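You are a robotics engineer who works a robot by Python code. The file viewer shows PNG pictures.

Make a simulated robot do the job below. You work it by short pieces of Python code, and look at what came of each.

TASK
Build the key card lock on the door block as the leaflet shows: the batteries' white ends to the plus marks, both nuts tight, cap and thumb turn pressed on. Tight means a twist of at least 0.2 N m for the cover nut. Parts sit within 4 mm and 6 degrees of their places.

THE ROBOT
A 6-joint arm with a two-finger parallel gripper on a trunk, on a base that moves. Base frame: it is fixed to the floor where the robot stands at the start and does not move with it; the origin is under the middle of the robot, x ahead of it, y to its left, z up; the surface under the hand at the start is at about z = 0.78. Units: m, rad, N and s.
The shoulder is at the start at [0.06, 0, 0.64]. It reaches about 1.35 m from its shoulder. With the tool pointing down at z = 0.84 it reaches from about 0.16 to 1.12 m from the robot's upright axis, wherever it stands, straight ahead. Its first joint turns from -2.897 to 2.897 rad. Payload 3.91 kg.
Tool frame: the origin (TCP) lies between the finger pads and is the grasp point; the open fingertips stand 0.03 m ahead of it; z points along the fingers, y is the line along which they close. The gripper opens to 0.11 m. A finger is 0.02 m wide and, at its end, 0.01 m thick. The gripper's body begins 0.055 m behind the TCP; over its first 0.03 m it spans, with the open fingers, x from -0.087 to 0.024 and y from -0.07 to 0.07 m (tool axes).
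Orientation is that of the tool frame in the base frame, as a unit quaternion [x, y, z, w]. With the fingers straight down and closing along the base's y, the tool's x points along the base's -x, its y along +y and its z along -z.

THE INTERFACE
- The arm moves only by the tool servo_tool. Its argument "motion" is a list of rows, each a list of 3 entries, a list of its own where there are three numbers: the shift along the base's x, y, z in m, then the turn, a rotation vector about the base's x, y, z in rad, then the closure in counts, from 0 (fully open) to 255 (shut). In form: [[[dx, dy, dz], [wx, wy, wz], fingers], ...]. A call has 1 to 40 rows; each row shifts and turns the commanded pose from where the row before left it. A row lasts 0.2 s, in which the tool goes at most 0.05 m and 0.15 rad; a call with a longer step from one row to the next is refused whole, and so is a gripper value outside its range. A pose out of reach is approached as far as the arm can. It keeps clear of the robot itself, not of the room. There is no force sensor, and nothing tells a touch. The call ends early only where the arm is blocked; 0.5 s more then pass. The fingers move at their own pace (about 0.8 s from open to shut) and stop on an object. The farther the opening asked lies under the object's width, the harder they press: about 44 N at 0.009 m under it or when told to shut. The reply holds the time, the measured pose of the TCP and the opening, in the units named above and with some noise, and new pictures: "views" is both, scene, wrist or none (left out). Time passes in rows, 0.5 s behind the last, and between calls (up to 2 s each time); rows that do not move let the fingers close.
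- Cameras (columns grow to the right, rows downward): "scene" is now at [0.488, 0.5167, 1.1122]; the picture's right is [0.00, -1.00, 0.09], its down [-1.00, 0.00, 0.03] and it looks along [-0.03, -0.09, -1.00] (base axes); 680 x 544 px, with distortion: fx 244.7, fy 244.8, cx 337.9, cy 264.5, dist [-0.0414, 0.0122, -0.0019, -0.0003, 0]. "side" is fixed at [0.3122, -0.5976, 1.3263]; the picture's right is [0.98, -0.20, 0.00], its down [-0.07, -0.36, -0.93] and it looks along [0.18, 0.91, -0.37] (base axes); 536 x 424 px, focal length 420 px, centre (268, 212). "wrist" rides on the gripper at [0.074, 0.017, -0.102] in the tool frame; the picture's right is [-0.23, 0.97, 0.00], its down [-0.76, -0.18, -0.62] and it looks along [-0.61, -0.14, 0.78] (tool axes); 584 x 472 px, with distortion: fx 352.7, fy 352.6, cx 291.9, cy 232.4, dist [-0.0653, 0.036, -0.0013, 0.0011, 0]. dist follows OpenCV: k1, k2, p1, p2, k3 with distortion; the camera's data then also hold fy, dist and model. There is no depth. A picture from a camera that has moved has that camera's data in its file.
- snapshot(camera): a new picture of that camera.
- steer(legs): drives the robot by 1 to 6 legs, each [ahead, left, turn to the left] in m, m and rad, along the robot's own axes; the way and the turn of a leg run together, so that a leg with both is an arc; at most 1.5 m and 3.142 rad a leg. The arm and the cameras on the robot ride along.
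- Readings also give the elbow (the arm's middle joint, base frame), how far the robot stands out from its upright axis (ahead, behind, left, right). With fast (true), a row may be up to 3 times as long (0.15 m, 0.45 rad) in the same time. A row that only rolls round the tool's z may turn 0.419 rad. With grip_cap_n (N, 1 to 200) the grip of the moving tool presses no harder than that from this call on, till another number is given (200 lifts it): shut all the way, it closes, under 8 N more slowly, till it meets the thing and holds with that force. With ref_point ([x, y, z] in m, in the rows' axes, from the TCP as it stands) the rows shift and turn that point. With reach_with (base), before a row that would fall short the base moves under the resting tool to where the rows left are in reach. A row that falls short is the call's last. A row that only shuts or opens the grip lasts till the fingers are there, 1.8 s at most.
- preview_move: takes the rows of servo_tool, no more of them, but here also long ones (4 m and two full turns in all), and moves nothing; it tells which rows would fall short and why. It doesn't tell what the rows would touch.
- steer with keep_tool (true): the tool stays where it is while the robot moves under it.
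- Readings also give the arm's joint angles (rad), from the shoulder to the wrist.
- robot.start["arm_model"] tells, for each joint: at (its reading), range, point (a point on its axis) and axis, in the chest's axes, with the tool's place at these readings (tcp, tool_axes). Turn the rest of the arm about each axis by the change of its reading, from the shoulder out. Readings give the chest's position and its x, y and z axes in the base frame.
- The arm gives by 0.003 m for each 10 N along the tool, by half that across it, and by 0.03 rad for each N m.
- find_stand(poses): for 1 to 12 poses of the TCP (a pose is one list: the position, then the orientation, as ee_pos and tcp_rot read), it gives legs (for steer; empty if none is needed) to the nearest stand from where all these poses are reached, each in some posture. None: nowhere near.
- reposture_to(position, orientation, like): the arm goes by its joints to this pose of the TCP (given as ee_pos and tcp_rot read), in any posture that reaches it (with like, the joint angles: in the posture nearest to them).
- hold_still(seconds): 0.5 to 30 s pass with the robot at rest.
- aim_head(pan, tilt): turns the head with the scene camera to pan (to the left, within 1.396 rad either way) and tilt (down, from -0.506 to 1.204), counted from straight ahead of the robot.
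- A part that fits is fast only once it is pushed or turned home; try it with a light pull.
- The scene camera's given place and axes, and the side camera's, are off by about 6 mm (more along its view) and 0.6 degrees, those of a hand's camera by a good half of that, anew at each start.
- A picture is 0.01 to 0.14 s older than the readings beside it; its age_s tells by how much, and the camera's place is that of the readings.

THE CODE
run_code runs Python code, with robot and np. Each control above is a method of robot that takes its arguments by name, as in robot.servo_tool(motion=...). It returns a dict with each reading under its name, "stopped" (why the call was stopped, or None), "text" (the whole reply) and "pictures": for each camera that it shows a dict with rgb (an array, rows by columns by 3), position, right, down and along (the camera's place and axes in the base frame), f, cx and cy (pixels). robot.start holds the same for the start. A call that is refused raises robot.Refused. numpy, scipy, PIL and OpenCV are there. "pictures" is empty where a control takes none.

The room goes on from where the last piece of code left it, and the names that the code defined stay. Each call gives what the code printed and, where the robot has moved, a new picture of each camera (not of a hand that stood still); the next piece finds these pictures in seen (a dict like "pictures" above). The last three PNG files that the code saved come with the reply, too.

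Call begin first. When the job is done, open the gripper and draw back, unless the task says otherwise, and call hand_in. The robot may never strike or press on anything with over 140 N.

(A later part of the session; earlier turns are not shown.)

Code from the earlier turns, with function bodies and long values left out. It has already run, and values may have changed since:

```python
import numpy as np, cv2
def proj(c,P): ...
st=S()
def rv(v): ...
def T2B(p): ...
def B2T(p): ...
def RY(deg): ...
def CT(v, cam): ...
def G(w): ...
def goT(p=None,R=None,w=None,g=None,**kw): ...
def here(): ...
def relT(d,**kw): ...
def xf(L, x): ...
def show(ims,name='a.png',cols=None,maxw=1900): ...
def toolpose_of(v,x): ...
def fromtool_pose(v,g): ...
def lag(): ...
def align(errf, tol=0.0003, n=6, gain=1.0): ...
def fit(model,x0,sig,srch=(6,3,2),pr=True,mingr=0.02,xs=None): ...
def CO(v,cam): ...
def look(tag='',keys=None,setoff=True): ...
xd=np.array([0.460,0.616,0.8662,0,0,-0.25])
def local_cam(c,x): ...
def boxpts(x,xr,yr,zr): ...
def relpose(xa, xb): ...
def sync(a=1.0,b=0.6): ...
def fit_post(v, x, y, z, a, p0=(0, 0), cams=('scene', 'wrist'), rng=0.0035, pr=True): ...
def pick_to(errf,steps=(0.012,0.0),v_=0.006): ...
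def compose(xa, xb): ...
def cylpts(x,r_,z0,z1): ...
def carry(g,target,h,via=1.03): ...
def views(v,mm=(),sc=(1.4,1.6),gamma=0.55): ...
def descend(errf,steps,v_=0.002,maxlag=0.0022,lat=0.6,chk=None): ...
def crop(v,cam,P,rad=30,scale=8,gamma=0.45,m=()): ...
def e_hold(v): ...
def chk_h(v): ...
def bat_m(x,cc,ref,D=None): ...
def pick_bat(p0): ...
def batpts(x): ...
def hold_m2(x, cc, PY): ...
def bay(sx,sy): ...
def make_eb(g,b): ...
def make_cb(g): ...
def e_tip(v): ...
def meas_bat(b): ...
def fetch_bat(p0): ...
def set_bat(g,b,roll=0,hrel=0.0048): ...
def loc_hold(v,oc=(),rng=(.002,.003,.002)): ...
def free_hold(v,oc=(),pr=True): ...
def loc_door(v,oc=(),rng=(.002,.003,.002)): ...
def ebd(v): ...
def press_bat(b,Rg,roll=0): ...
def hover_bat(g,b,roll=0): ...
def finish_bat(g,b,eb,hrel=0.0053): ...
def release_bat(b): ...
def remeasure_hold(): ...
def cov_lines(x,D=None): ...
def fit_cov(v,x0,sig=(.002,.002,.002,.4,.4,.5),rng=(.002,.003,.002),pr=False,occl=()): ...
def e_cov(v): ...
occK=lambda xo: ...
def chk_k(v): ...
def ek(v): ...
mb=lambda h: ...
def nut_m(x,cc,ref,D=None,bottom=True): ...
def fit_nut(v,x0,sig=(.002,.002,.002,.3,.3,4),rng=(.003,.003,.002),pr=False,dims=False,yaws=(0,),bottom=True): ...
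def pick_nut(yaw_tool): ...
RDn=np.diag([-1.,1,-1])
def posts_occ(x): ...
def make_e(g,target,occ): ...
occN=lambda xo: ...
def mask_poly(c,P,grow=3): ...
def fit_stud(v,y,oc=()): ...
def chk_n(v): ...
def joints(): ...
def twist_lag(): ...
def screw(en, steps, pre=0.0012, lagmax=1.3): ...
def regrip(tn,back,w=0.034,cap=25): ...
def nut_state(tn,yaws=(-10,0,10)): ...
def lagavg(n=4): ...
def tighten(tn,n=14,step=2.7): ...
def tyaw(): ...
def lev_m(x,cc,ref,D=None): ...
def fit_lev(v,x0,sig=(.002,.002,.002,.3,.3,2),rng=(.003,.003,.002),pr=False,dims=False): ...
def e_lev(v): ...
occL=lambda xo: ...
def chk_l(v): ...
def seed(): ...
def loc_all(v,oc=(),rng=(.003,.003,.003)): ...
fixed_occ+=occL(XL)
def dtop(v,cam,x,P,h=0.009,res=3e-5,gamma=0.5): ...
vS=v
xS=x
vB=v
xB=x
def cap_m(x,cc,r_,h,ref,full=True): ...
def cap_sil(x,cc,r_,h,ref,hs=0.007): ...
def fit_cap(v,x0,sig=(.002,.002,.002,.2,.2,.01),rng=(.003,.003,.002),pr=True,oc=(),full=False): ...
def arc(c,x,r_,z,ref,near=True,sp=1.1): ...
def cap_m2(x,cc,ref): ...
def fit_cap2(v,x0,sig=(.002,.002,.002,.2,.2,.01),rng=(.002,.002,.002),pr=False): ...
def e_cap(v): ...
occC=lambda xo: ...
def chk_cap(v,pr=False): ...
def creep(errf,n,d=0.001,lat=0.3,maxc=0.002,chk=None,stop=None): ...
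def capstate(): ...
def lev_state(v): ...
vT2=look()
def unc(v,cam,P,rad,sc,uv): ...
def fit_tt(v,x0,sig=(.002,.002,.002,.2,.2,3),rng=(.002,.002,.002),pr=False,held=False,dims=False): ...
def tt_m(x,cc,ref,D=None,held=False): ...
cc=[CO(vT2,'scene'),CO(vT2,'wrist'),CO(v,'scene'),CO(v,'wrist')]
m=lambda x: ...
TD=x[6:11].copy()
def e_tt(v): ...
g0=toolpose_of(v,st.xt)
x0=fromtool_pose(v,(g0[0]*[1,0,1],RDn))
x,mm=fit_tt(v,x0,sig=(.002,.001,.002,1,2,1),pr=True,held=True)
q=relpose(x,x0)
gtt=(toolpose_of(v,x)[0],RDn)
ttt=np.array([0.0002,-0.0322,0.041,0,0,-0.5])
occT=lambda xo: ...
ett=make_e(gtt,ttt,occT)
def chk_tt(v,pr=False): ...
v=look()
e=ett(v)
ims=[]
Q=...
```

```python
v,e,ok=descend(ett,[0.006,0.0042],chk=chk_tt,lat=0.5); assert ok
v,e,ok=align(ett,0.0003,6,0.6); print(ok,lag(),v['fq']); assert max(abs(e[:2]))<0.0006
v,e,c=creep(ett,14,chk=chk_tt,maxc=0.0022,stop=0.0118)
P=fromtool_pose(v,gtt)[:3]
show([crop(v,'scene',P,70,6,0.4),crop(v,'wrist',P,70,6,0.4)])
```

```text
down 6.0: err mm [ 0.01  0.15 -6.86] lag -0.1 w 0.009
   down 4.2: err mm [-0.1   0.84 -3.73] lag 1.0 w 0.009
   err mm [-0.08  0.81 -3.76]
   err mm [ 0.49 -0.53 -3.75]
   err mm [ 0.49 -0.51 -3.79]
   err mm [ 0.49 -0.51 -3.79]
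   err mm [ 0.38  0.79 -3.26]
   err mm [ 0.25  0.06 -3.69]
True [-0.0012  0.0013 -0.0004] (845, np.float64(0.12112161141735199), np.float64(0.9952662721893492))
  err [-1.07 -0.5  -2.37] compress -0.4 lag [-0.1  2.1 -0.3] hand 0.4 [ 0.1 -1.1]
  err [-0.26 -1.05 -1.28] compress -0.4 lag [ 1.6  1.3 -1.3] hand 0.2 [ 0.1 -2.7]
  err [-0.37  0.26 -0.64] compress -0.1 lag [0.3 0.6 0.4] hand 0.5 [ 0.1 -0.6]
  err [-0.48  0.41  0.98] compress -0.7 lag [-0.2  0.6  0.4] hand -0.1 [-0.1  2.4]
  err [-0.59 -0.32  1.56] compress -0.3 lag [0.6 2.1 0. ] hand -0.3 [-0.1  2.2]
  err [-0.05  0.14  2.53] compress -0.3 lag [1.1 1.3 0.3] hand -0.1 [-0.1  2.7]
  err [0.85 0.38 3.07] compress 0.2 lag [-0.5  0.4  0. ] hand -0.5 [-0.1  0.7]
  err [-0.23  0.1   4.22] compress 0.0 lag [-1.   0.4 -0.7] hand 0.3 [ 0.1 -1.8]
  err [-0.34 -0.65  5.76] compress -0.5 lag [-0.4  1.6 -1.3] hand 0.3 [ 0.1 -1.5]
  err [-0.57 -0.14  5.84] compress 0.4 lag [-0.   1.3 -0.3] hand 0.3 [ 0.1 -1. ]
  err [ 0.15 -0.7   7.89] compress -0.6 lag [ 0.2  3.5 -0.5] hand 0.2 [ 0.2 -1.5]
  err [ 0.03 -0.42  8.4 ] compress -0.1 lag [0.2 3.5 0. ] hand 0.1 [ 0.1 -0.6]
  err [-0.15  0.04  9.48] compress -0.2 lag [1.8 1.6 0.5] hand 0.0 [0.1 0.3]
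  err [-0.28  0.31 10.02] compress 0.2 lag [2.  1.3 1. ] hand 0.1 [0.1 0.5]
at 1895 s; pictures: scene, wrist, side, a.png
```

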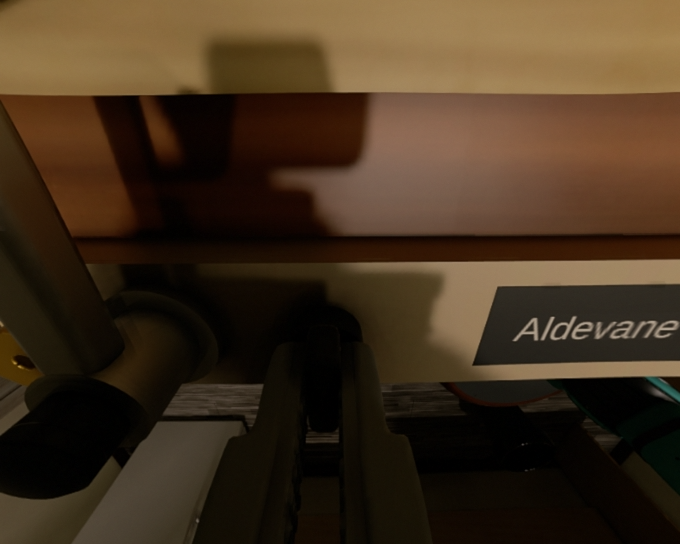

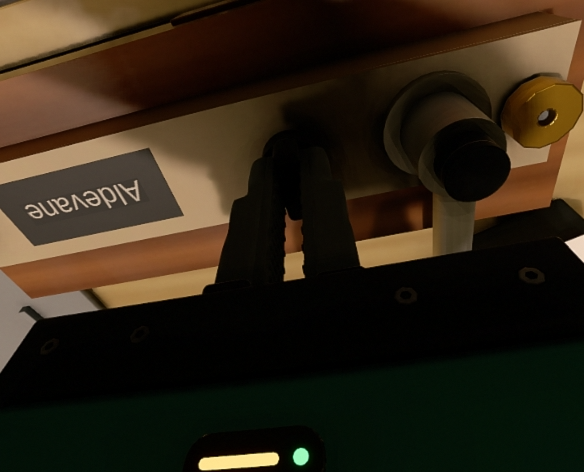

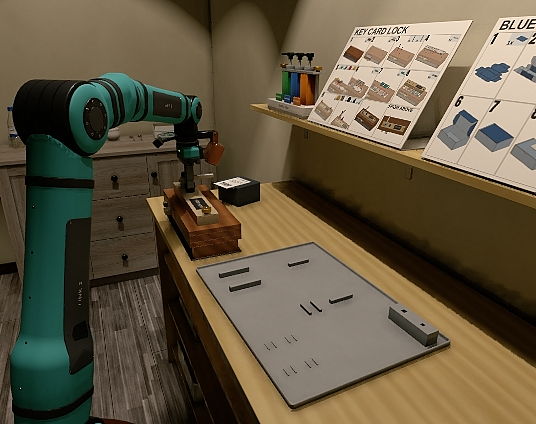

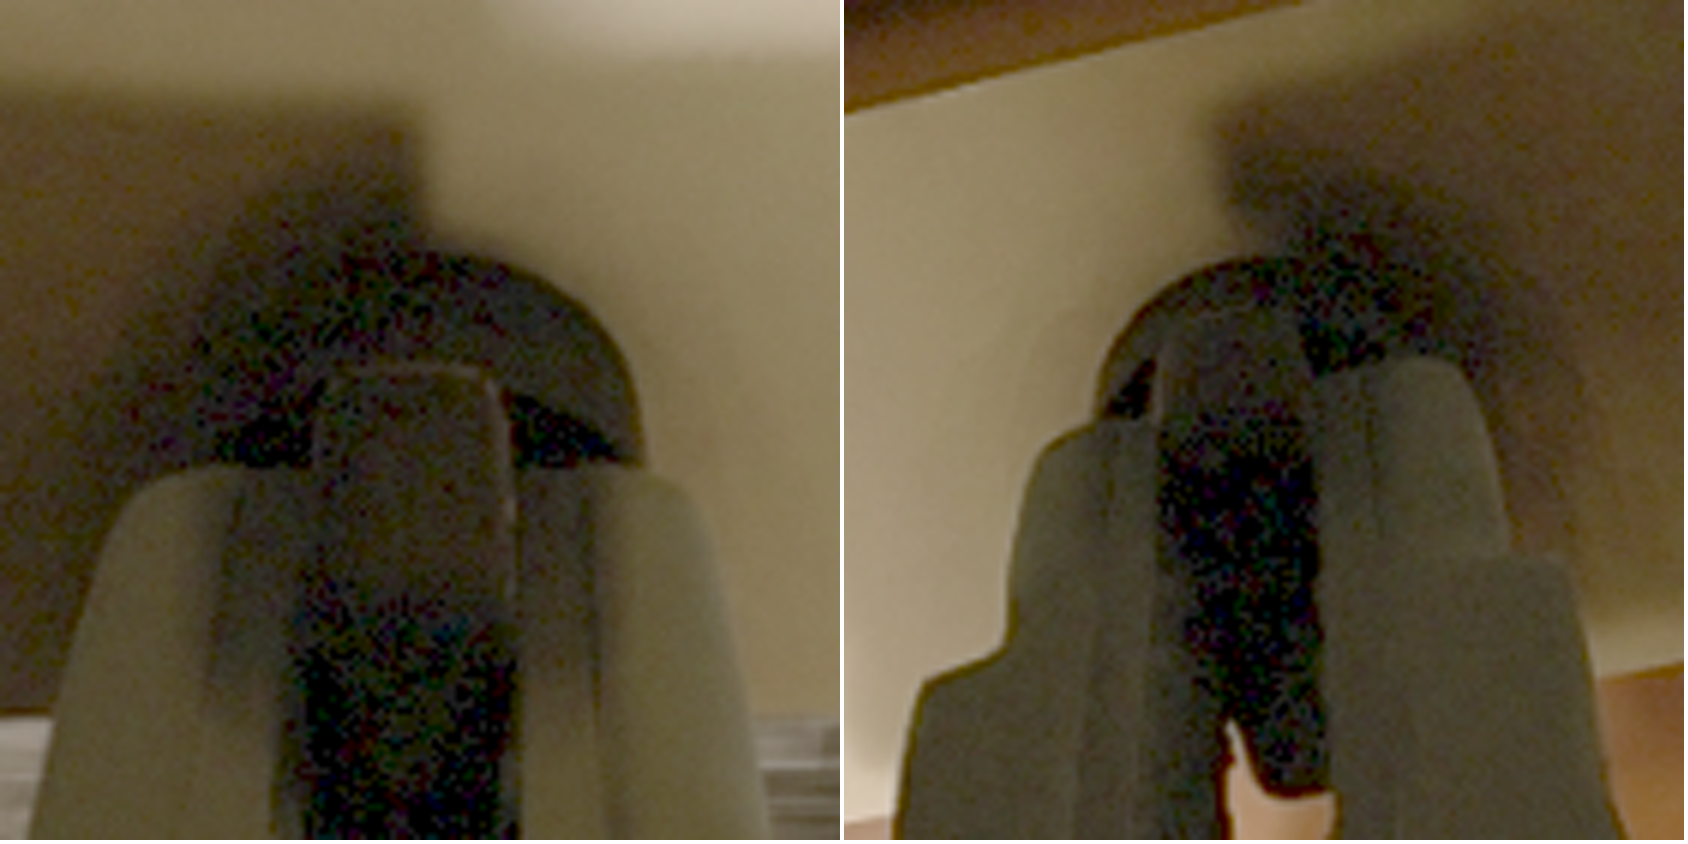

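```python
v,e,c=creep(ett,4,chk=chk_tt,maxc=0.0015)
v,e,c=creep(ett,6,chk=chk_tt,lat=0,maxc=0.0057)
```

```text
err [ 0.36 -0.22 11.11] compress -0.1 lag [ 0.7  1.7 -0.4] hand 0.1 [0.1 0.4]
  err [ 0.2   0.29 11.67] compress 0.3 lag [0.1 1.  0.9] hand -0.1 [0.  1.7]
  err [ 0.12 -0.4  11.55] compress 1.5 lag [0.4 2.2 1.6] hand -0.1 [0.1 1.3]
  err [ 0.13 -0.06 11.62] compress 2.4 lag [0.3 1.8 2.5] hand -0.0 [0.1 0.9]
  err [ 0.12  0.11 11.66] compress 1.0 lag [1.4 1.7 2.9] hand -0.0 [0.1 0.7]
  err [ 0.1   0.13 11.66] compress 2.0 lag [1.4 1.7 3.9] hand -0.0 [0.1 0.9]
  err [ 0.12  0.19 11.69] compress 2.9 lag [1.3 1.6 4.8] hand -0.0 [0.  0.7]
  err [ 0.15  0.27 11.72] compress 3.9 lag [1.3 1.5 5.8] hand -0.1 [0.  1.9]
  err [ 0.17  0.32 11.76] compress 4.9 lag [1.2 1.4 6.8] hand -0.0 [0.  0.5]
  err [ 0.2   0.38 11.78] compress 5.8 lag [1.2 1.3 7.7] hand -0.0 [0.1 0.6]
at 1906 s; pictures: scene, wrist, side
```

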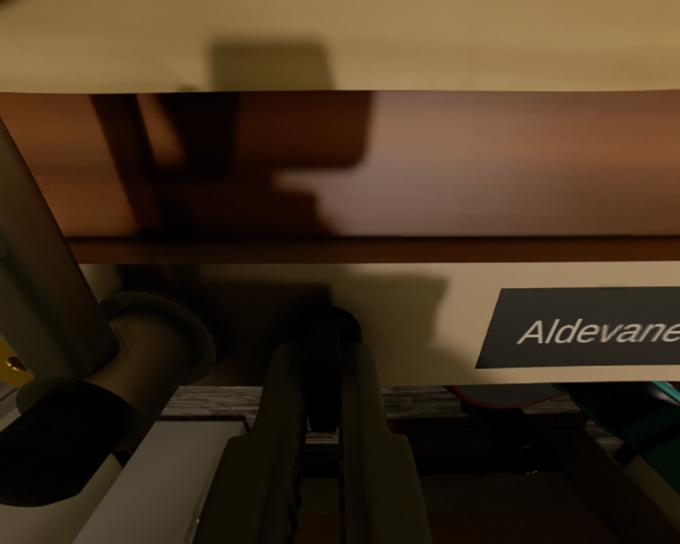

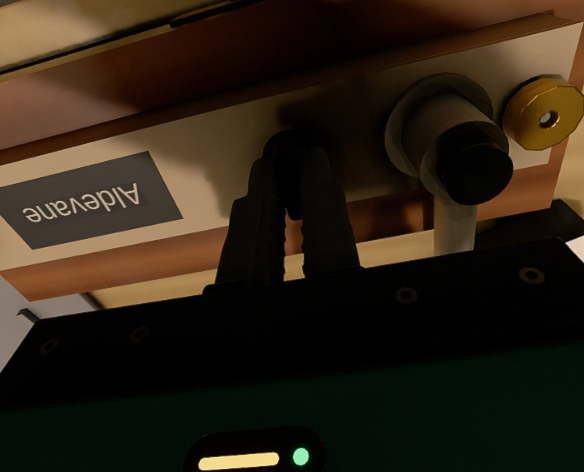

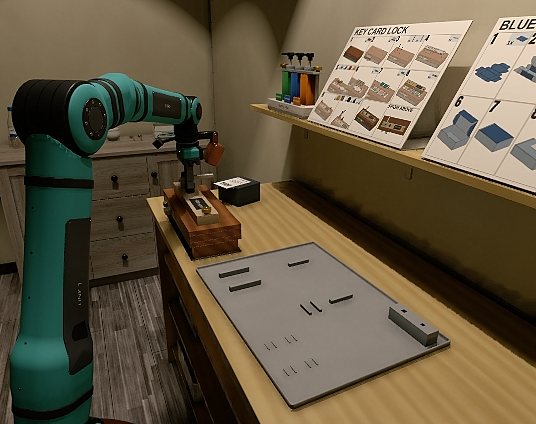

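```python
v,e,c=creep(ett,4,d=0.0015,chk=chk_tt,lat=0,maxc=0.007); print(v['xd'])
```

```text
err [ 0.22  0.43 11.8 ] compress 1.5 lag [1.2 1.2 9.2] hand -0.0 [0.1 0.7]
  err [ 0.24  0.45 11.83] compress 3.0 lag [ 1.2  1.2 10.7] hand -0.0 [0.  1.7]
  err [ 0.13  0.41 12.05] compress 4.2 lag [ 1.4  1.3 12. ] hand 0.2 [0.1 0.8]
  err [ 0.07  0.4  12.07] compress 5.7 lag [ 1.5  1.3 13.5] hand 0.2 [0.1 0.8]
[ 0.4607  0.6164  0.8542  0.2722 -0.0826 -0.2671]
at 1911 s; pictures: scene, wrist, side
```

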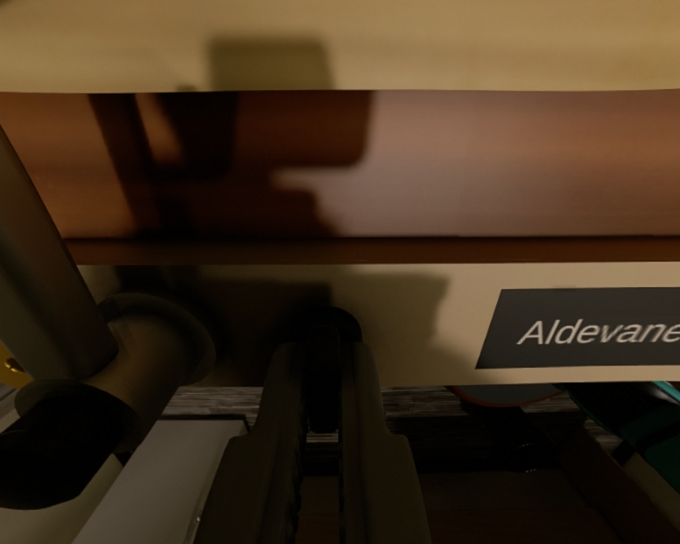

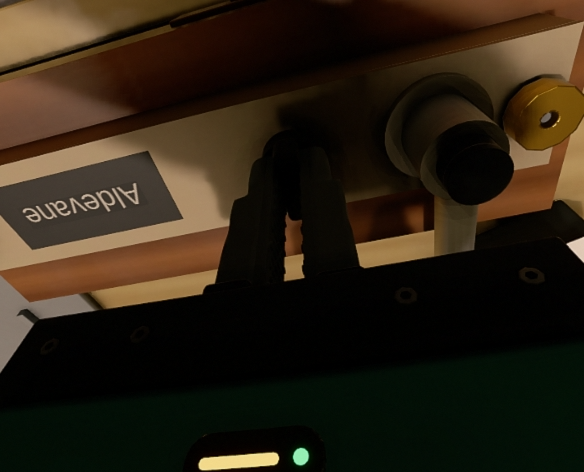

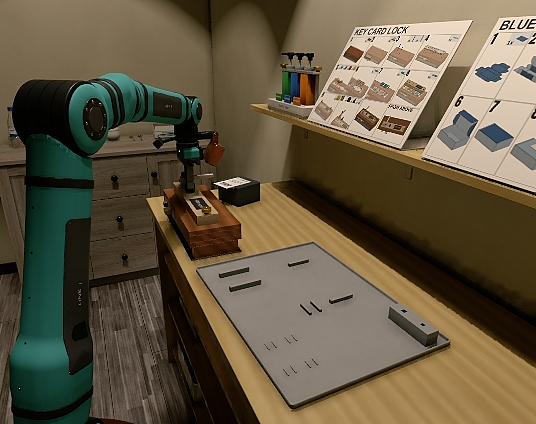

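```python
relT([0,0,0.0105],v=0.0015,wait=2,q=True); v=look(); e=ett(v); print(np.round(e*1e3,2),np.round(lag()*1e3,1))
for k in range(8):
    relT([0,0,0.001],v=0.001,wait=2,q=True); v=look(); e=ett(v); chk_tt(v); print(np.round(e*1e3,2),np.round(lag()*1e3,1),'hand',np.round(v['qh'][2]*1e3,1))
    if e[2]<0.0112 or lag()[2]<-0.003: break
```

```text
[-0.15  0.34 11.89] [0.8 0.8 4. ]
[ 0.32  0.44 11.86] [-0.1  1.1  3.1] hand 0.3
[ 0.23  0.47 11.83] [0.1 1.  2.1] hand 0.2
[ 0.17  0.49 11.79] [0.2 1.  1.1] hand 0.2
[ 0.04 -0.08 11.76] [0.5 1.4 0.1] hand 0.1
[ 0.65  0.31 11.75] [ 1.1  0.7 -0.6] hand 0.2
[ 0.59  0.39 10.43] [ 0.4  1.  -1.3] hand 0.1
at 1920 s; pictures: scene, wrist, side
```

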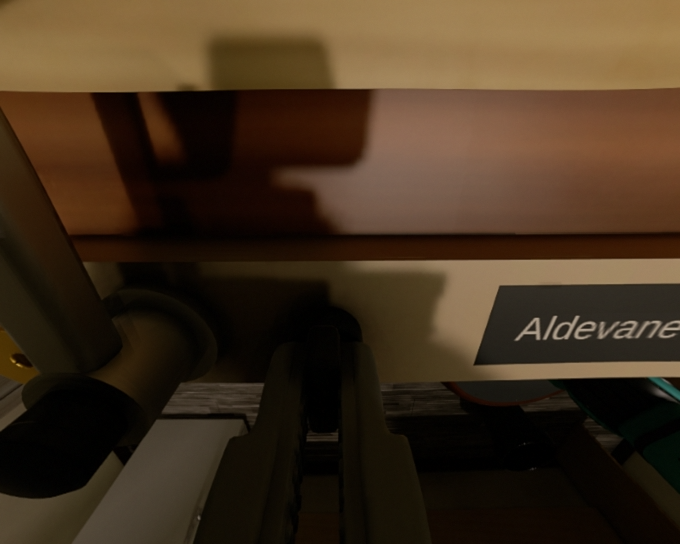

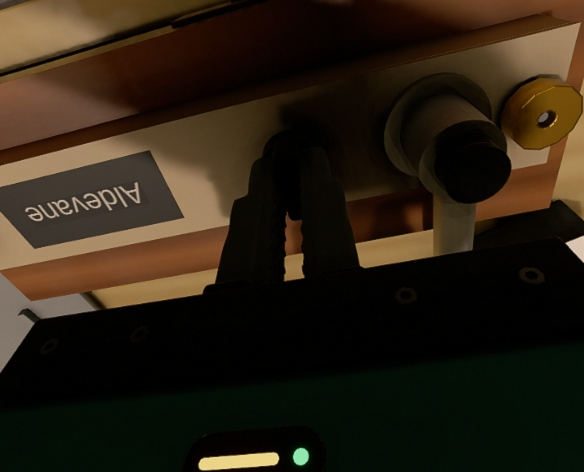

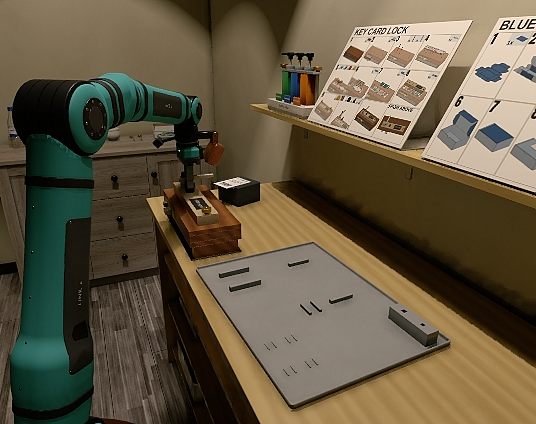

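```python
v,e,c=creep(ett,4,chk=chk_tt,maxc=0.002)
v,e,c=creep(ett,4,d=0.002,chk=chk_tt,lat=0,maxc=0.007)
l=lag()[2]; relT([0,0,l-0.0015],v=0.0015,wait=2,q=True); v=look(); e=ett(v); print(np.round(e*1e3,2),np.round(lag()*1e3,1),np.round(v['rel'][3:],2))
goT(w=0.024,wait=3); relT([0,0,0.022],v=0.004,wait=1,q=True); goT(w=0.06,wait=1,q=True); relT([0,-0.03,0.012],v=0.008,wait=2)
XT=np.array([0.0001,-0.0325,0.0292,0,0,-0.5])
v=look(); x=loc_all(v,occT(compose(xd,XT))); xt,mm=fit_tt(v,compose(x,XT),sig=(.001,.001,.001,1.5,1.5,3),rng=(.001,.001,.001),pr=True); r_=relpose(xt,x); print('thumb turn',np.round(r_[:3]*1e3,2),np.round(r_[3:],1)); print('lever',lev_state(v))
show([crop(v,'scene',xt[:3]+[0,0,.015],65,6.5,0.4,mm),crop(v,'wrist',xt[:3]+[0,0,.015],65,6.5,0.4,mm)])
```

```text
err [ 0.51  0.4  10.97] compress 0.4 lag [ 0.3  0.8 -0.8] hand 0.1 [0.1 0.4]
  err [ 0.31  0.27 11.75] compress 0.7 lag [-0.3  0.8  0.4] hand 0.1 [0.1 0.3]
  err [ 0.2  -0.21 11.78] compress 1.6 lag [-0.3  1.3  1.3] hand 0.1 [ 0.1 -0. ]
  err [ 0.14 -0.04 11.83] compress 2.6 lag [-0.3  1.2  2.3] hand 0.1 [0.1 0.6]
  err [ 0.12  0.23 11.9 ] compress 1.9 lag [-0.4  0.8  4.2] hand 0.1 [0.1 0.7]
  err [ 0.13  0.41 11.97] compress 3.9 lag [0.1 0.1 6. ] hand 0.1 [0.1 0.9]
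  err [ 0.17  0.43 12.02] compress 5.8 lag [-0.   0.1  7.9] hand 0.2 [0.1 1.4]
  err [ 0.17  0.43 12.06] compress 7.8 lag [-0.   0.1  9.9] hand 0.2 [0.1 1.2]
[-0.15  0.24 11.84] [0.5 0.5 1.7] [-0.24  0.22 -0.1 ]
t 1933.2 cmd [461.1 583.7 939.3] meas [462.  585.5 938.8] deg [-0.1   0.13 -0.23] w 0.0249
t 1937.4 cmd [461.1 553.7 973.3] meas [461.2 556.2 972.3] deg [-0.2   0.25 -0.23] w 0.0597
fit n 249 med px 0.37 inl 0.74 x [ 0.4605  0.5847  0.8981  0.3024  0.1525 -0.3493]
thumb turn [ -0.17 -32.06  29.19] [0.1 0.3 0. ]
lever [-0.15 31.66 63.33  0.57 -0.17  0.99]
at 1938 s; pictures: scene, wrist, side, a.png
```

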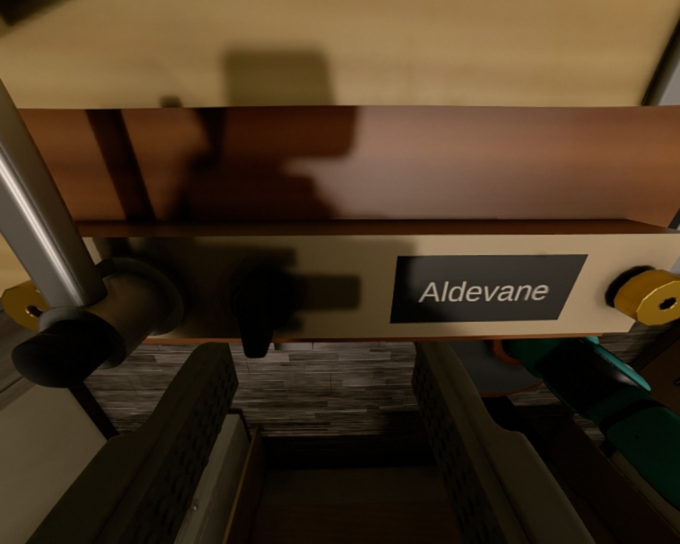

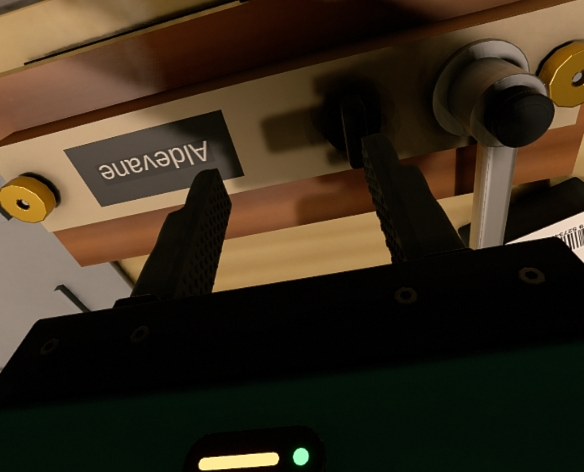

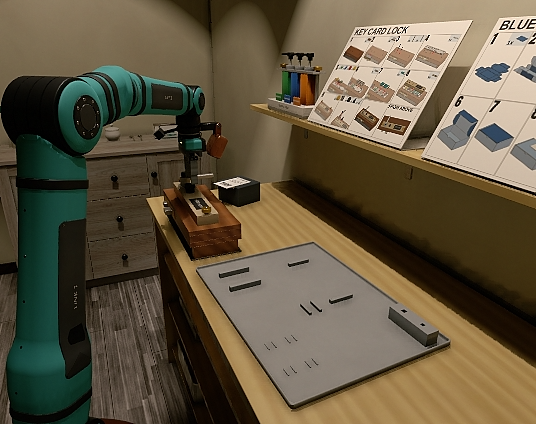

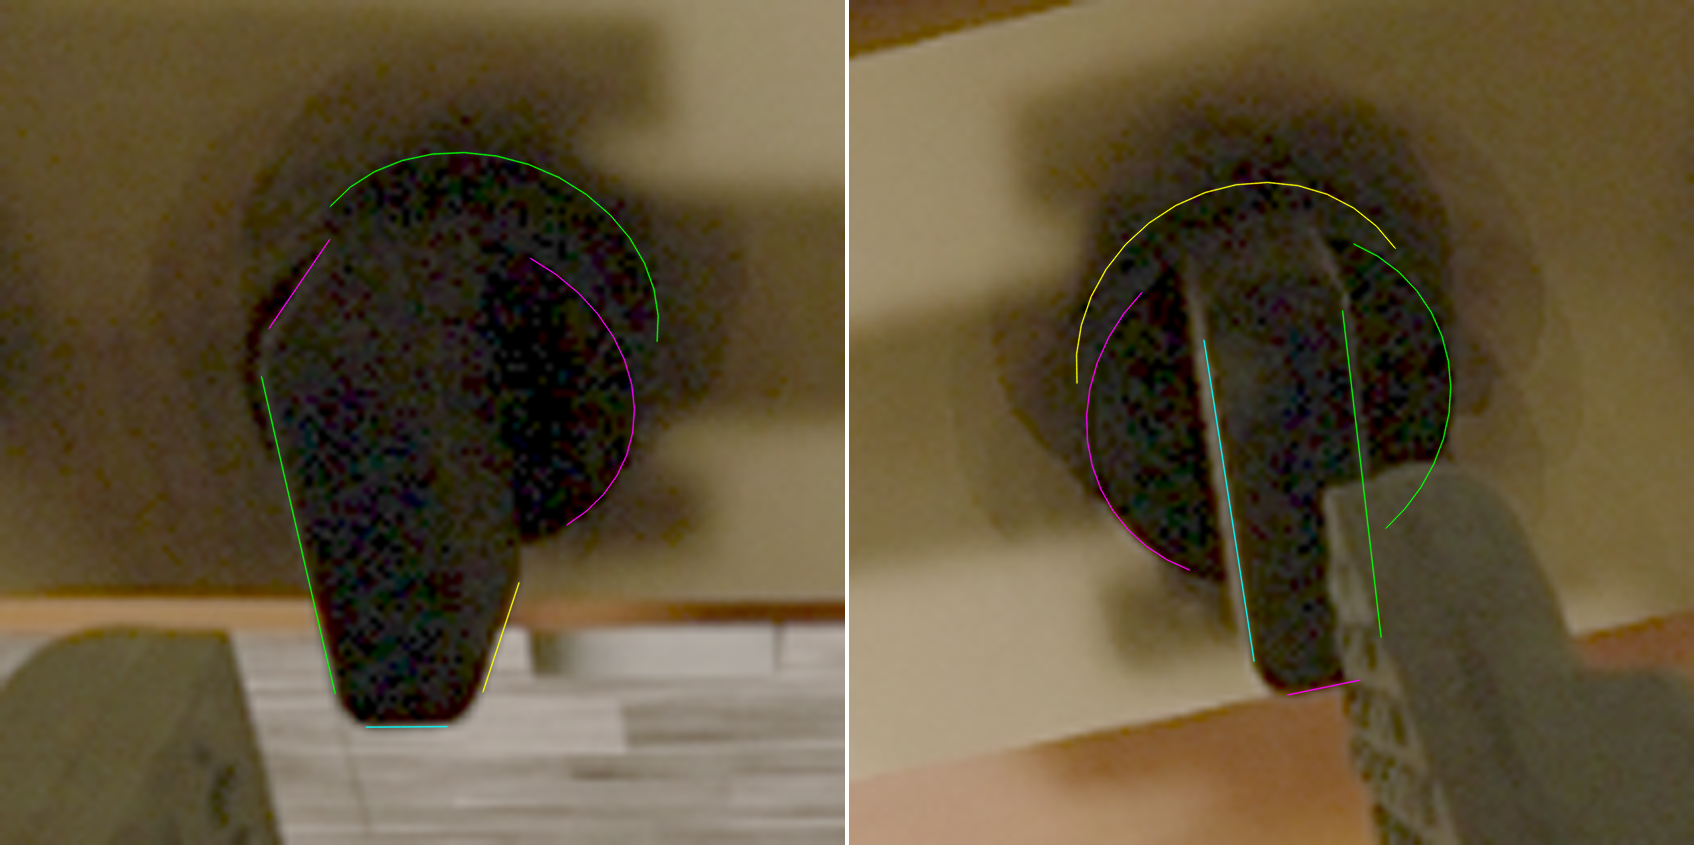

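```python
fixed_occ+=occT(XT)
goT([0.461,0.56,1.0],v=0.01,wait=0,q=True); goT([0.461,0.648,1.0],RY(0),v=0.015,wait=1,q=True); goT(g=255,wait=3,grip_cap_n=15,q=True); sync()
goT([0.4605,0.648,0.984],v=0.006,wait=2)
gtip=(np.array([0,0,0.0293]),RDn); ttop=np.array([-0.0003,0.0322,0.0755,0,0,0])
etip=make_e(gtip,ttop,lambda xo:[])
v=look(); e=etip(v); print(np.round(e*1e3,2),v['fq']); assert -0.02<e[2]<-0.006
relT([e[0],e[1],e[2]+0.003],v=0.002,wait=2,q=True); v,e,ok=align(etip,0.0006,4,0.6)
v,e,c=creep(etip,5,lat=0.3,maxc=0.0015)
v,e,c=creep(etip,8,d=0.0015,lat=0,maxc=0.0115); print(lev_state(v))
relT([0,0,0.014],v=0.002,wait=0,q=True); relT([0,0,0.02],v=0.005,wait=1,q=True); goT(w=0.04,wait=2)
v=look(); x=loc_all(v); print(lev_state(v))
xc,mm=fit_cap2(v,compose(x,ttop),sig=(.001,.001,.002,2,2,.01),rng=(.001,.001,.001),pr=True); r_=relpose(xc,x); print('cap top',np.round(r_[:3]*1e3,2),np.round(r_[3:],1))
```

```text
t 1946.5 cmd [460.5 648.  984. ] meas [460.  646.2 984.4] deg [-0.05 -0.04  0.02] w 0.0
[  0.53   3.02 -11.39] (1029, np.float64(0.11613361319460097), np.float64(0.9494655004859086))
   err mm [-0.24 -0.46 -2.69]
  err [ 0.44  0.04 -2.13] compress 0.4 lag [-0.3 -1.8 -0.8] hand  
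  err [ 0.34 -0.72 -2.06] compress 1.4 lag [-0.4 -1.2 -0. ] hand  
  err [ 0.15  0.63 -2.01] compress 2.3 lag [-1.  -2.6  2.9] hand  
  err [ 0.1  -0.08 -1.97] compress 1.5 lag [-1.2 -1.7  4.6] hand  
  err [ 0.09  0.32 -1.93] compress 2.9 lag [-1.2 -2.1  6. ] hand  
  err [ 0.24  1.08 -1.88] compress 4.4 lag [-2.3 -3.4  6.6] hand  
  err [ 0.29  0.58 -1.86] compress 5.8 lag [-2.4 -2.9  8. ] hand  
  err [ 0.44  0.93 -1.81] compress 7.3 lag [-2.5 -3.3  9.5] hand  
  err [ 0.48  0.54 -1.77] compress 8.8 lag [-2.6 -3.  11. ] hand  
  err [ 0.6   0.19 -1.71] compress 10.2 lag [-1.2 -2.  12.3] hand  
  err [ 0.66 -0.09 -1.69] compress 11.7 lag [-1.2 -1.7 13.8] hand  
[-0.58 32.11 62.19 -0.38 -0.21 -0.02]
t 1966.6 cmd [461.2 650.7 994.6] meas [460.  649.1 992.3] deg [-0.05 -0.04  0.14] w 0.0399
[-0.64 32.12 62.1  -0.09 -0.    0.06]
fit n 147 med px 0.22 inl 0.88 x [ 0.4604  0.6514  0.9453 -0.2477 -3.514  -0.2947]
cap top [-1.08 32.28 75.38] [-0.5 -3.4  0. ]
at 1967 s; pictures: scene, wrist, side
```

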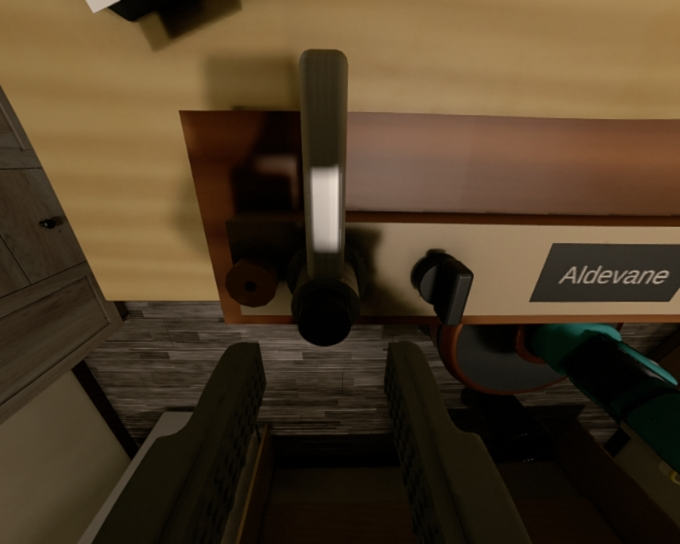

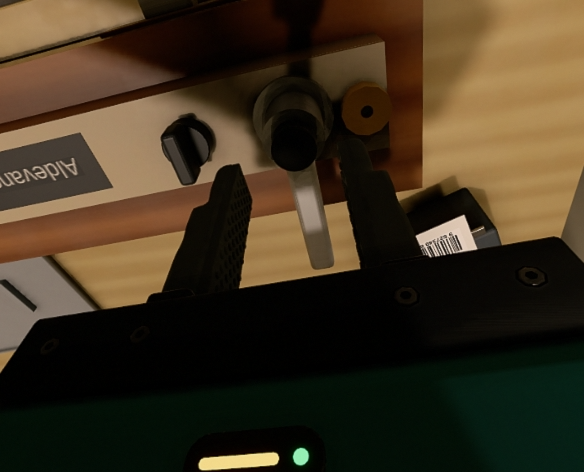

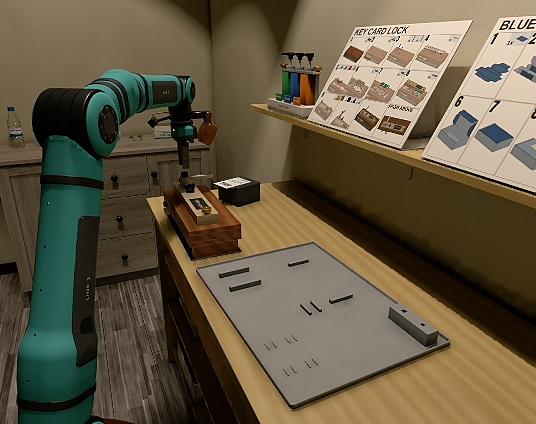

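```python
def RPI(d): return rv(T2B(np.array([0,-np.radians(d),0])))@RY(0)
print(np.round(B2T(RPI(62)[:,2]),3))
goT([0.44,0.648,1.03],v=0.015,wait=1)
dp=T2B(np.array([0.40,0.648,0.99])-here()); dw=T2B(np.array([0,-np.radians(62),0]))
rows=[[list(dp/10),list(dw/10),G(0.04)]]*10+[[list(T2B(np.array([0.042,0,-0.036]))),[0,0,0],G(0.04)]]
r=robot.preview_move(motion=rows); print(r['text']); print(joints())
```

```text
[ 0.883 -0.    -0.469]
t 1968.0 cmd [ 440.  648. 1030.] meas [ 439.3  646.3 1029.5] deg [-0.05 -0.04  0.02] w 0.0399
every row is in reach
[-72.1  16.1   0.   74.5  -0.2  89.3  59.9]
at 1968 s; pictures: scene, wrist, side
```

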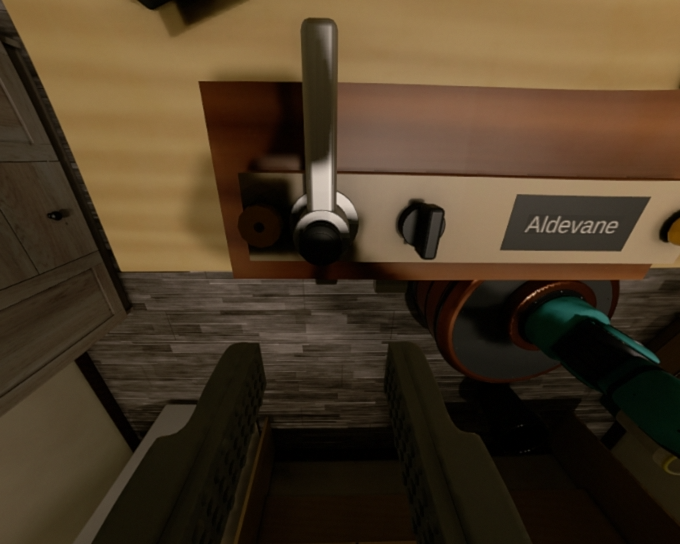

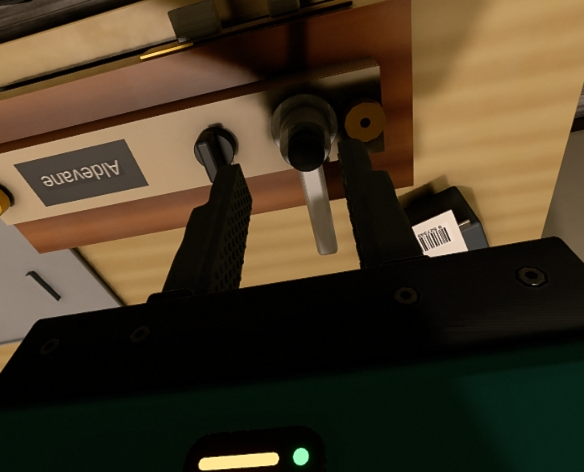

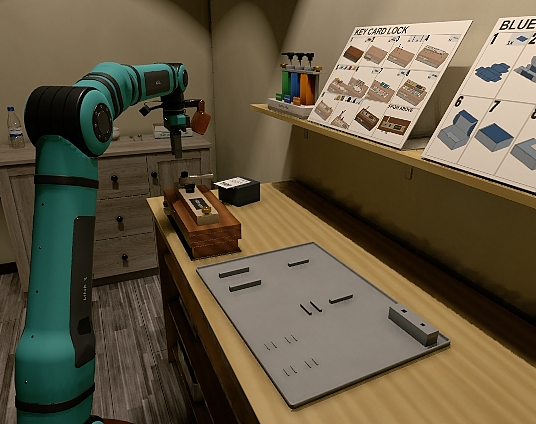

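```python
goT([0.42,0.648,1.02],RPI(31),v=0.015,ws=0.06,wait=1); print(joints())
goT([0.40,0.648,1.0],RPI(62),v=0.015,ws=0.06,wait=3); print(joints()); sync()
goT([0.405,0.648,0.972],v=0.006,wait=3)
v=look()
try: x=loc_all(v); print(x,v['fq'])
except AssertionError as ex: print(ex)
views(v)
```

```text
t 1970.3 cmd [ 420.  648. 1020.] meas [ 419.9  646.4 1020.3] deg [0.12 0.06 0.07] w 0.0399
[-80.9  10.5   0.   86.  -30.   73.4  75. ]
t 1973.0 cmd [ 400.  648. 1000.] meas [400.8 647.4 999.3] deg [0.01 0.15 0.05] w 0.0399
[-88.5   9.2   0.   98.3 -65.7  70.2  99.9]
t 1974.7 cmd [405. 648. 972.] meas [403.3 647.  973.4] deg [-0.04  0.06 -0.14] w 0.0399
[ 0.4634  0.618   0.868   0.0105 -0.2441 -0.2418] (695, np.float64(0.1292917346768908), np.float64(0.962589928057554))
at 1975 s; pictures: scene, wrist, side, a.png
```

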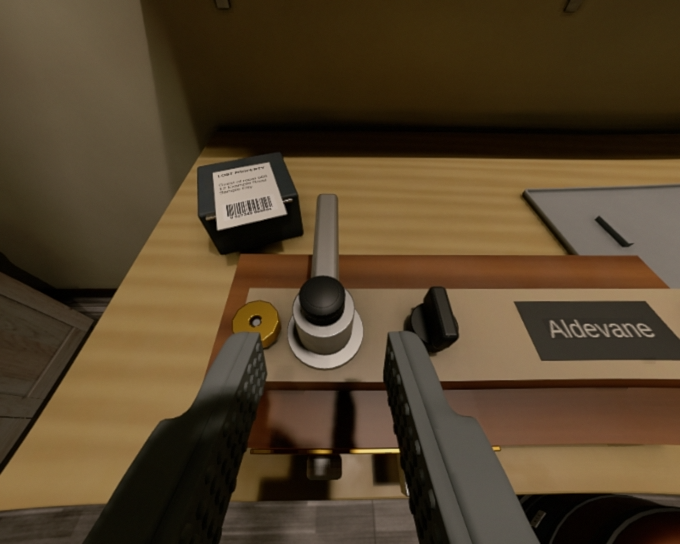

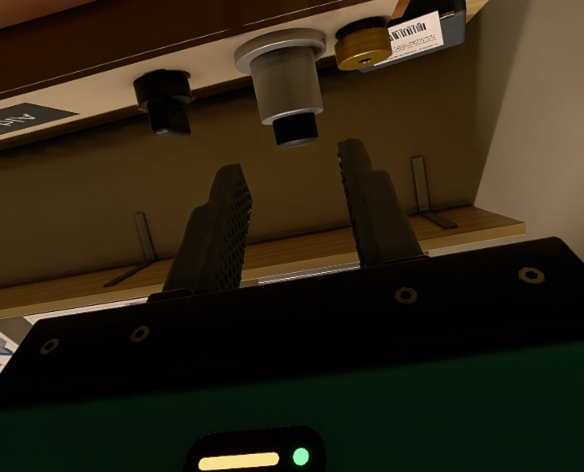

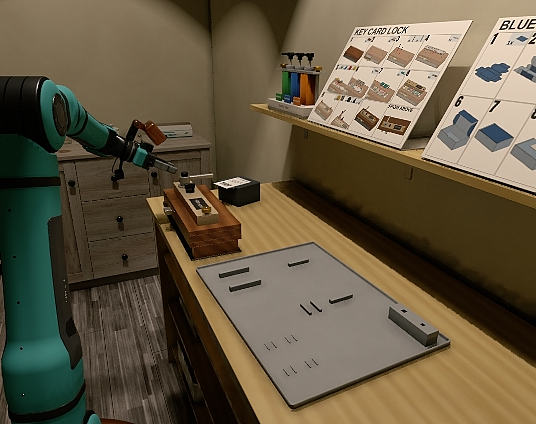

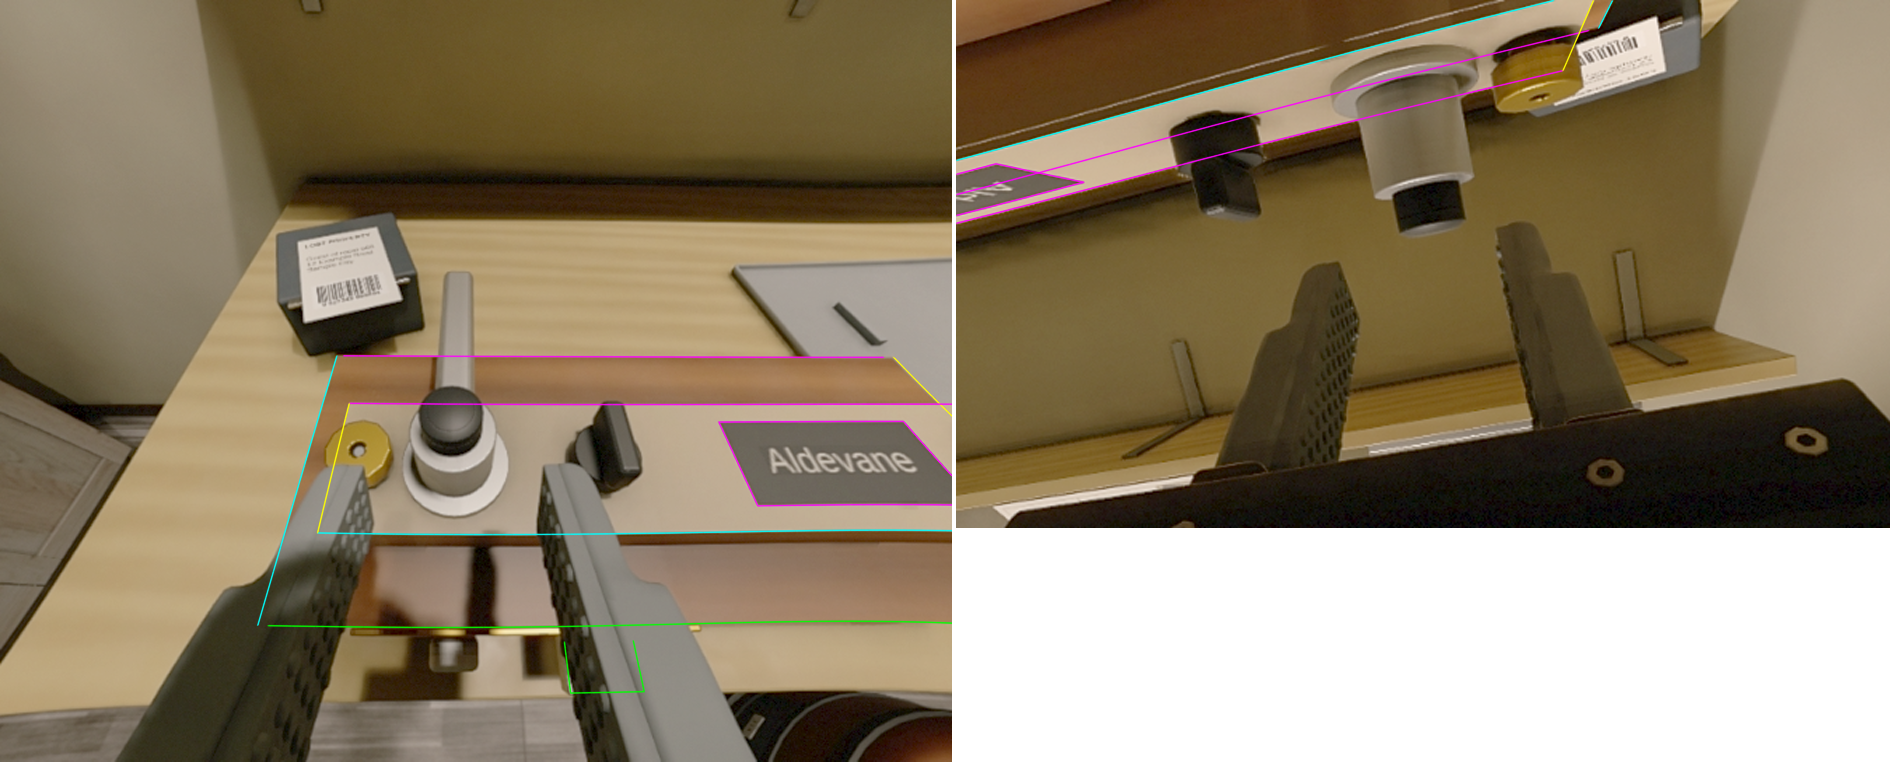

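```python
def camd(v,cam='wrist'): return local_cam(CT(v,cam),v['xd'])
print(camd(v), relpose(np.r_[B2T(v['p']),0,0,0],v['xd'])[:3])
def tcpd(v): return relpose(np.r_[B2T(v['p']),0,0,0],v['xd'])[:3]
def avg(n=6):
    vs=[look() for _ in range(n)]; v=vs[-1]
    for cam in ('scene','wrist'):
        v[cam]=dict(v[cam]); v[cam]['rgb']=np.clip(np.mean([u[cam]['rgb'].astype(np.float32) for u in vs],0)+0.5,0,255).astype(np.uint8)
    return v
t=tcpd(v); relT([-0.042-t[0],0.0322-t[1],0.0875-t[2]],v=0.004,wait=3)
v=avg(); x=loc_all(v); print(camd(v),tcpd(v),v['fq'])
def rcrop(v,P,rad=45,sc=9,gamma=0.45): return np.ascontiguousarray(np.rot90(np.asarray(crop(v,'wrist',xf([P],v['xd'])[0],rad,sc,gamma)),2))
show([rcrop(v,[0,0.032,0.06]),rcrop(v,[0,-0.032,0.04])])
```

```text
[-0.186   0.0453  0.0901] [-0.0581  0.0297  0.1043]
t 1976.9 cmd [421.1 650.5 955.2] meas [418.  649.4 954.3] deg [-0.04  0.06 -0.14] w 0.0399
[-0.1699  0.047   0.072 ] [-0.0421  0.0316  0.0864] (595, np.float64(0.1047776927889645), np.float64(0.9798319327731092))
at 1979 s; pictures: scene, wrist, side, a.png
```

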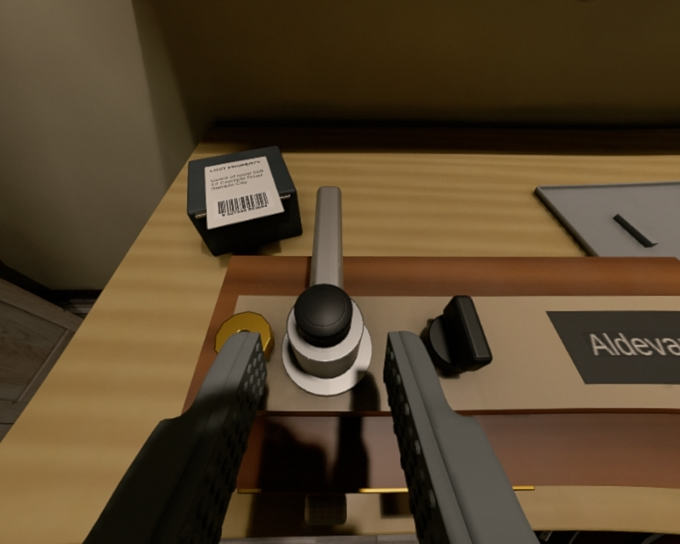

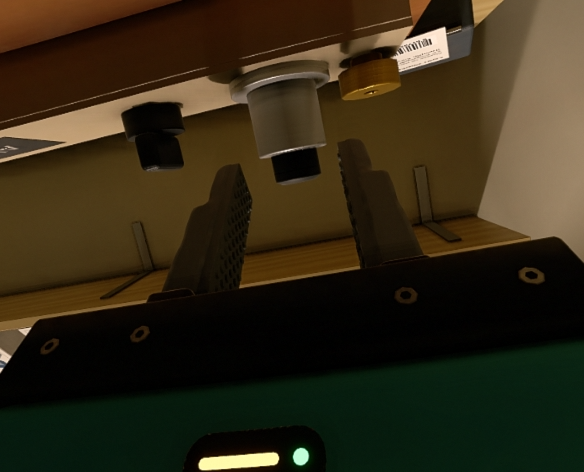

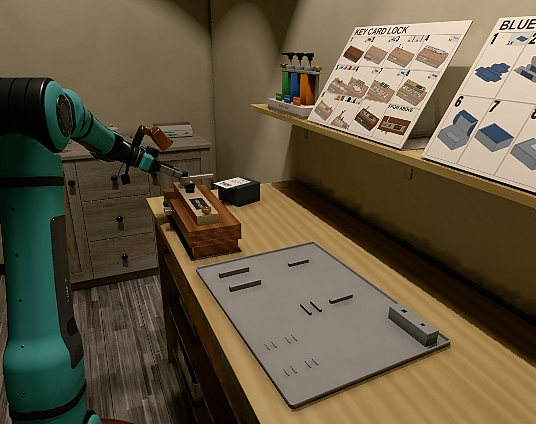

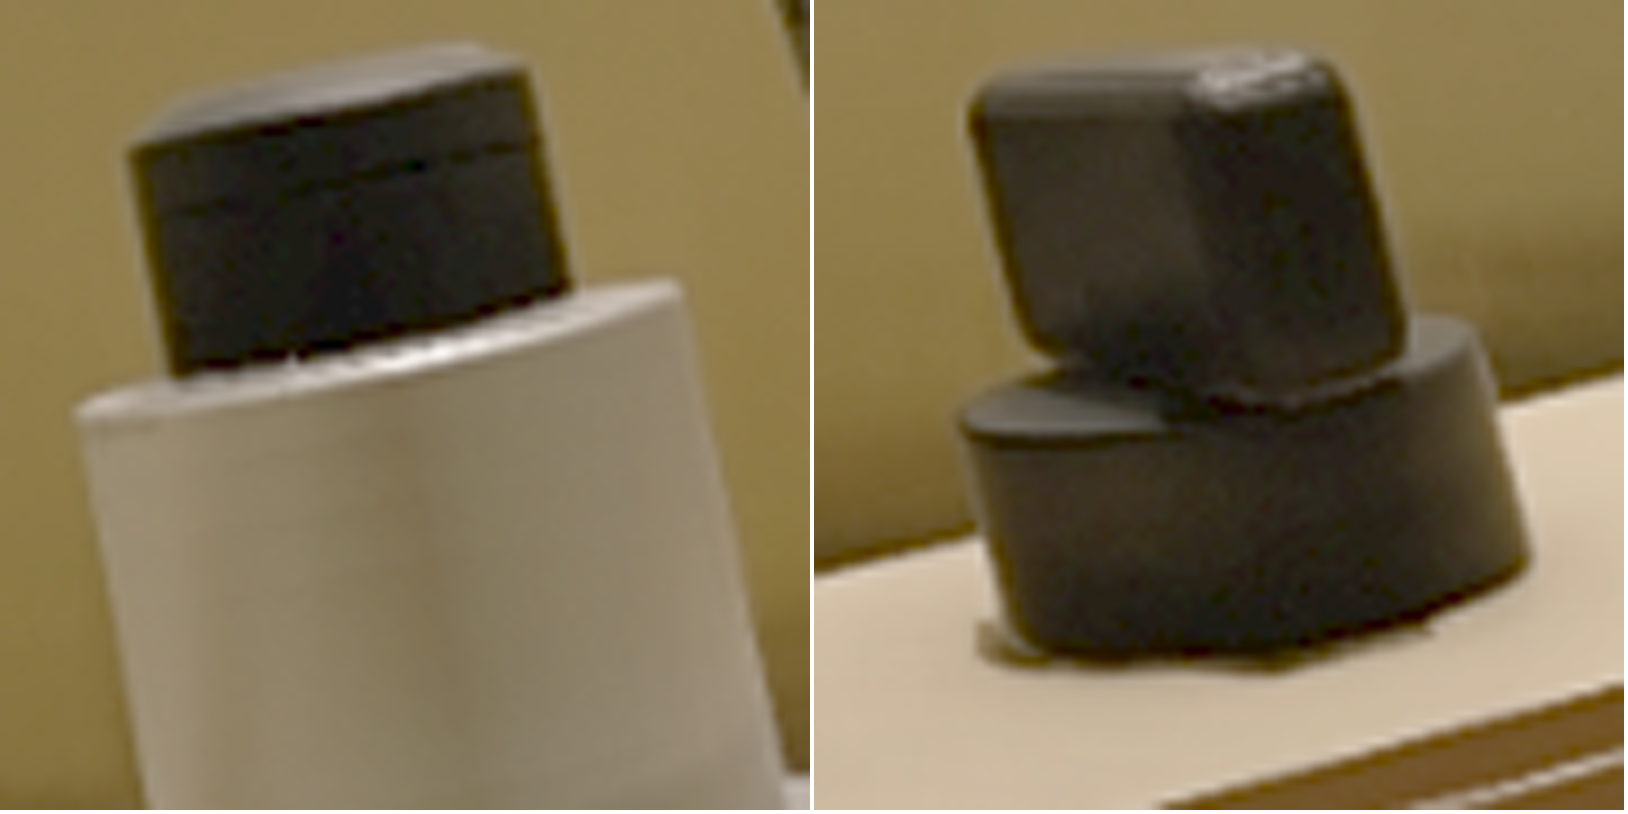

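```python
def face(v,cam,xD,xf_,y0,z0,z1,hy=0.009,res=3e-5,gamma=0.45):
    ys=np.arange(hy,-hy,-res); zs=np.arange(z1,z0,-res); Y,Z=np.meshgrid(ys,zs)
    P=xf(np.c_[np.full(Y.size,xf_),y0+Y.ravel(),Z.ravel()],xD); c=CT(v,cam); uv=proj(c,P).reshape(*Y.shape,2).astype(np.float32)
    im=cv2.remap(c['rgb'],uv[...,0],uv[...,1],cv2.INTER_CUBIC); raw=im.astype(float); im=(255*(im/255.)**gamma).astype(np.uint8).copy()
    for z in np.arange(np.ceil(z0*1e3),z1*1e3):
        r=int((z1-z*1e-3)/res); cv2.line(im,(0,r),(12,r),(0,255,255),1); cv2.putText(im,'%d'%z,(14,r+4),cv2.FONT_HERSHEY_SIMPLEX,0.4,(0,255,255),1)
    return im,raw,zs
a,ra,zs=face(vS,'scene',xS,0.0047,0.0323,0.058,0.074); b,rb_,_=face(vS,'wrist',xS,-0.0033,0.0323,0.058,0.074); c_,rc_,zs2=face(vB,'scene',xB,0.0032,-0.0322,0.027,0.043)
mid=slice(220,380)
for z in np.arange(0.062,0.0705,0.0005):
    i=np.argmin(abs(zs-z)); print('%.1f'%(z*1e3),np.round(ra[i,mid].mean(0),1),np.round(rb_[i,mid].mean(0),1))
show([a,b,c_])
```

```text
62.0 [8.  5.4 2.4] [2.6 2.4 1.1]
62.5 [7.  4.6 2.3] [2.7 2.5 1.4]
63.0 [4.5 2.8 1.2] [2.9 2.5 1.5]
63.5 [2.5 1.1 0.2] [3.  2.6 1.7]
64.0 [2.6 1.1 0.2] [2.8 2.5 1.8]
64.5 [3.8 1.1 0.2] [2.3 2.2 1.4]
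65.0 [6.7 1.1 0.2] [1.4 1.  0.7]
65.5 [10.4  1.4  0.6] [0.9 0.3 0. ]
66.0 [14.1  2.1  1.3] [1.3 0.5 0.2]
66.5 [16.3  2.9  2.3] [2.6 1.3 0.7]
67.0 [14.7  3.   2.5] [4.  2.3 1.2]
67.5 [9.7 1.4 0.5] [5.  3.1 1.3]
68.0 [6.  1.8 0.7] [5.5 3.7 1.1]
68.5 [4.3 2.6 0.9] [5.9 3.9 0.6]
69.0 [4.1 2.7 0.1] [6.4 4.3 0.2]
69.5 [5. 3. 0.] [8.5 5.8 0.6]
70.0 [15.1 12.1  5. ] [13.6 10.1  3.3]
at 1979 s; pictures: a.png
```

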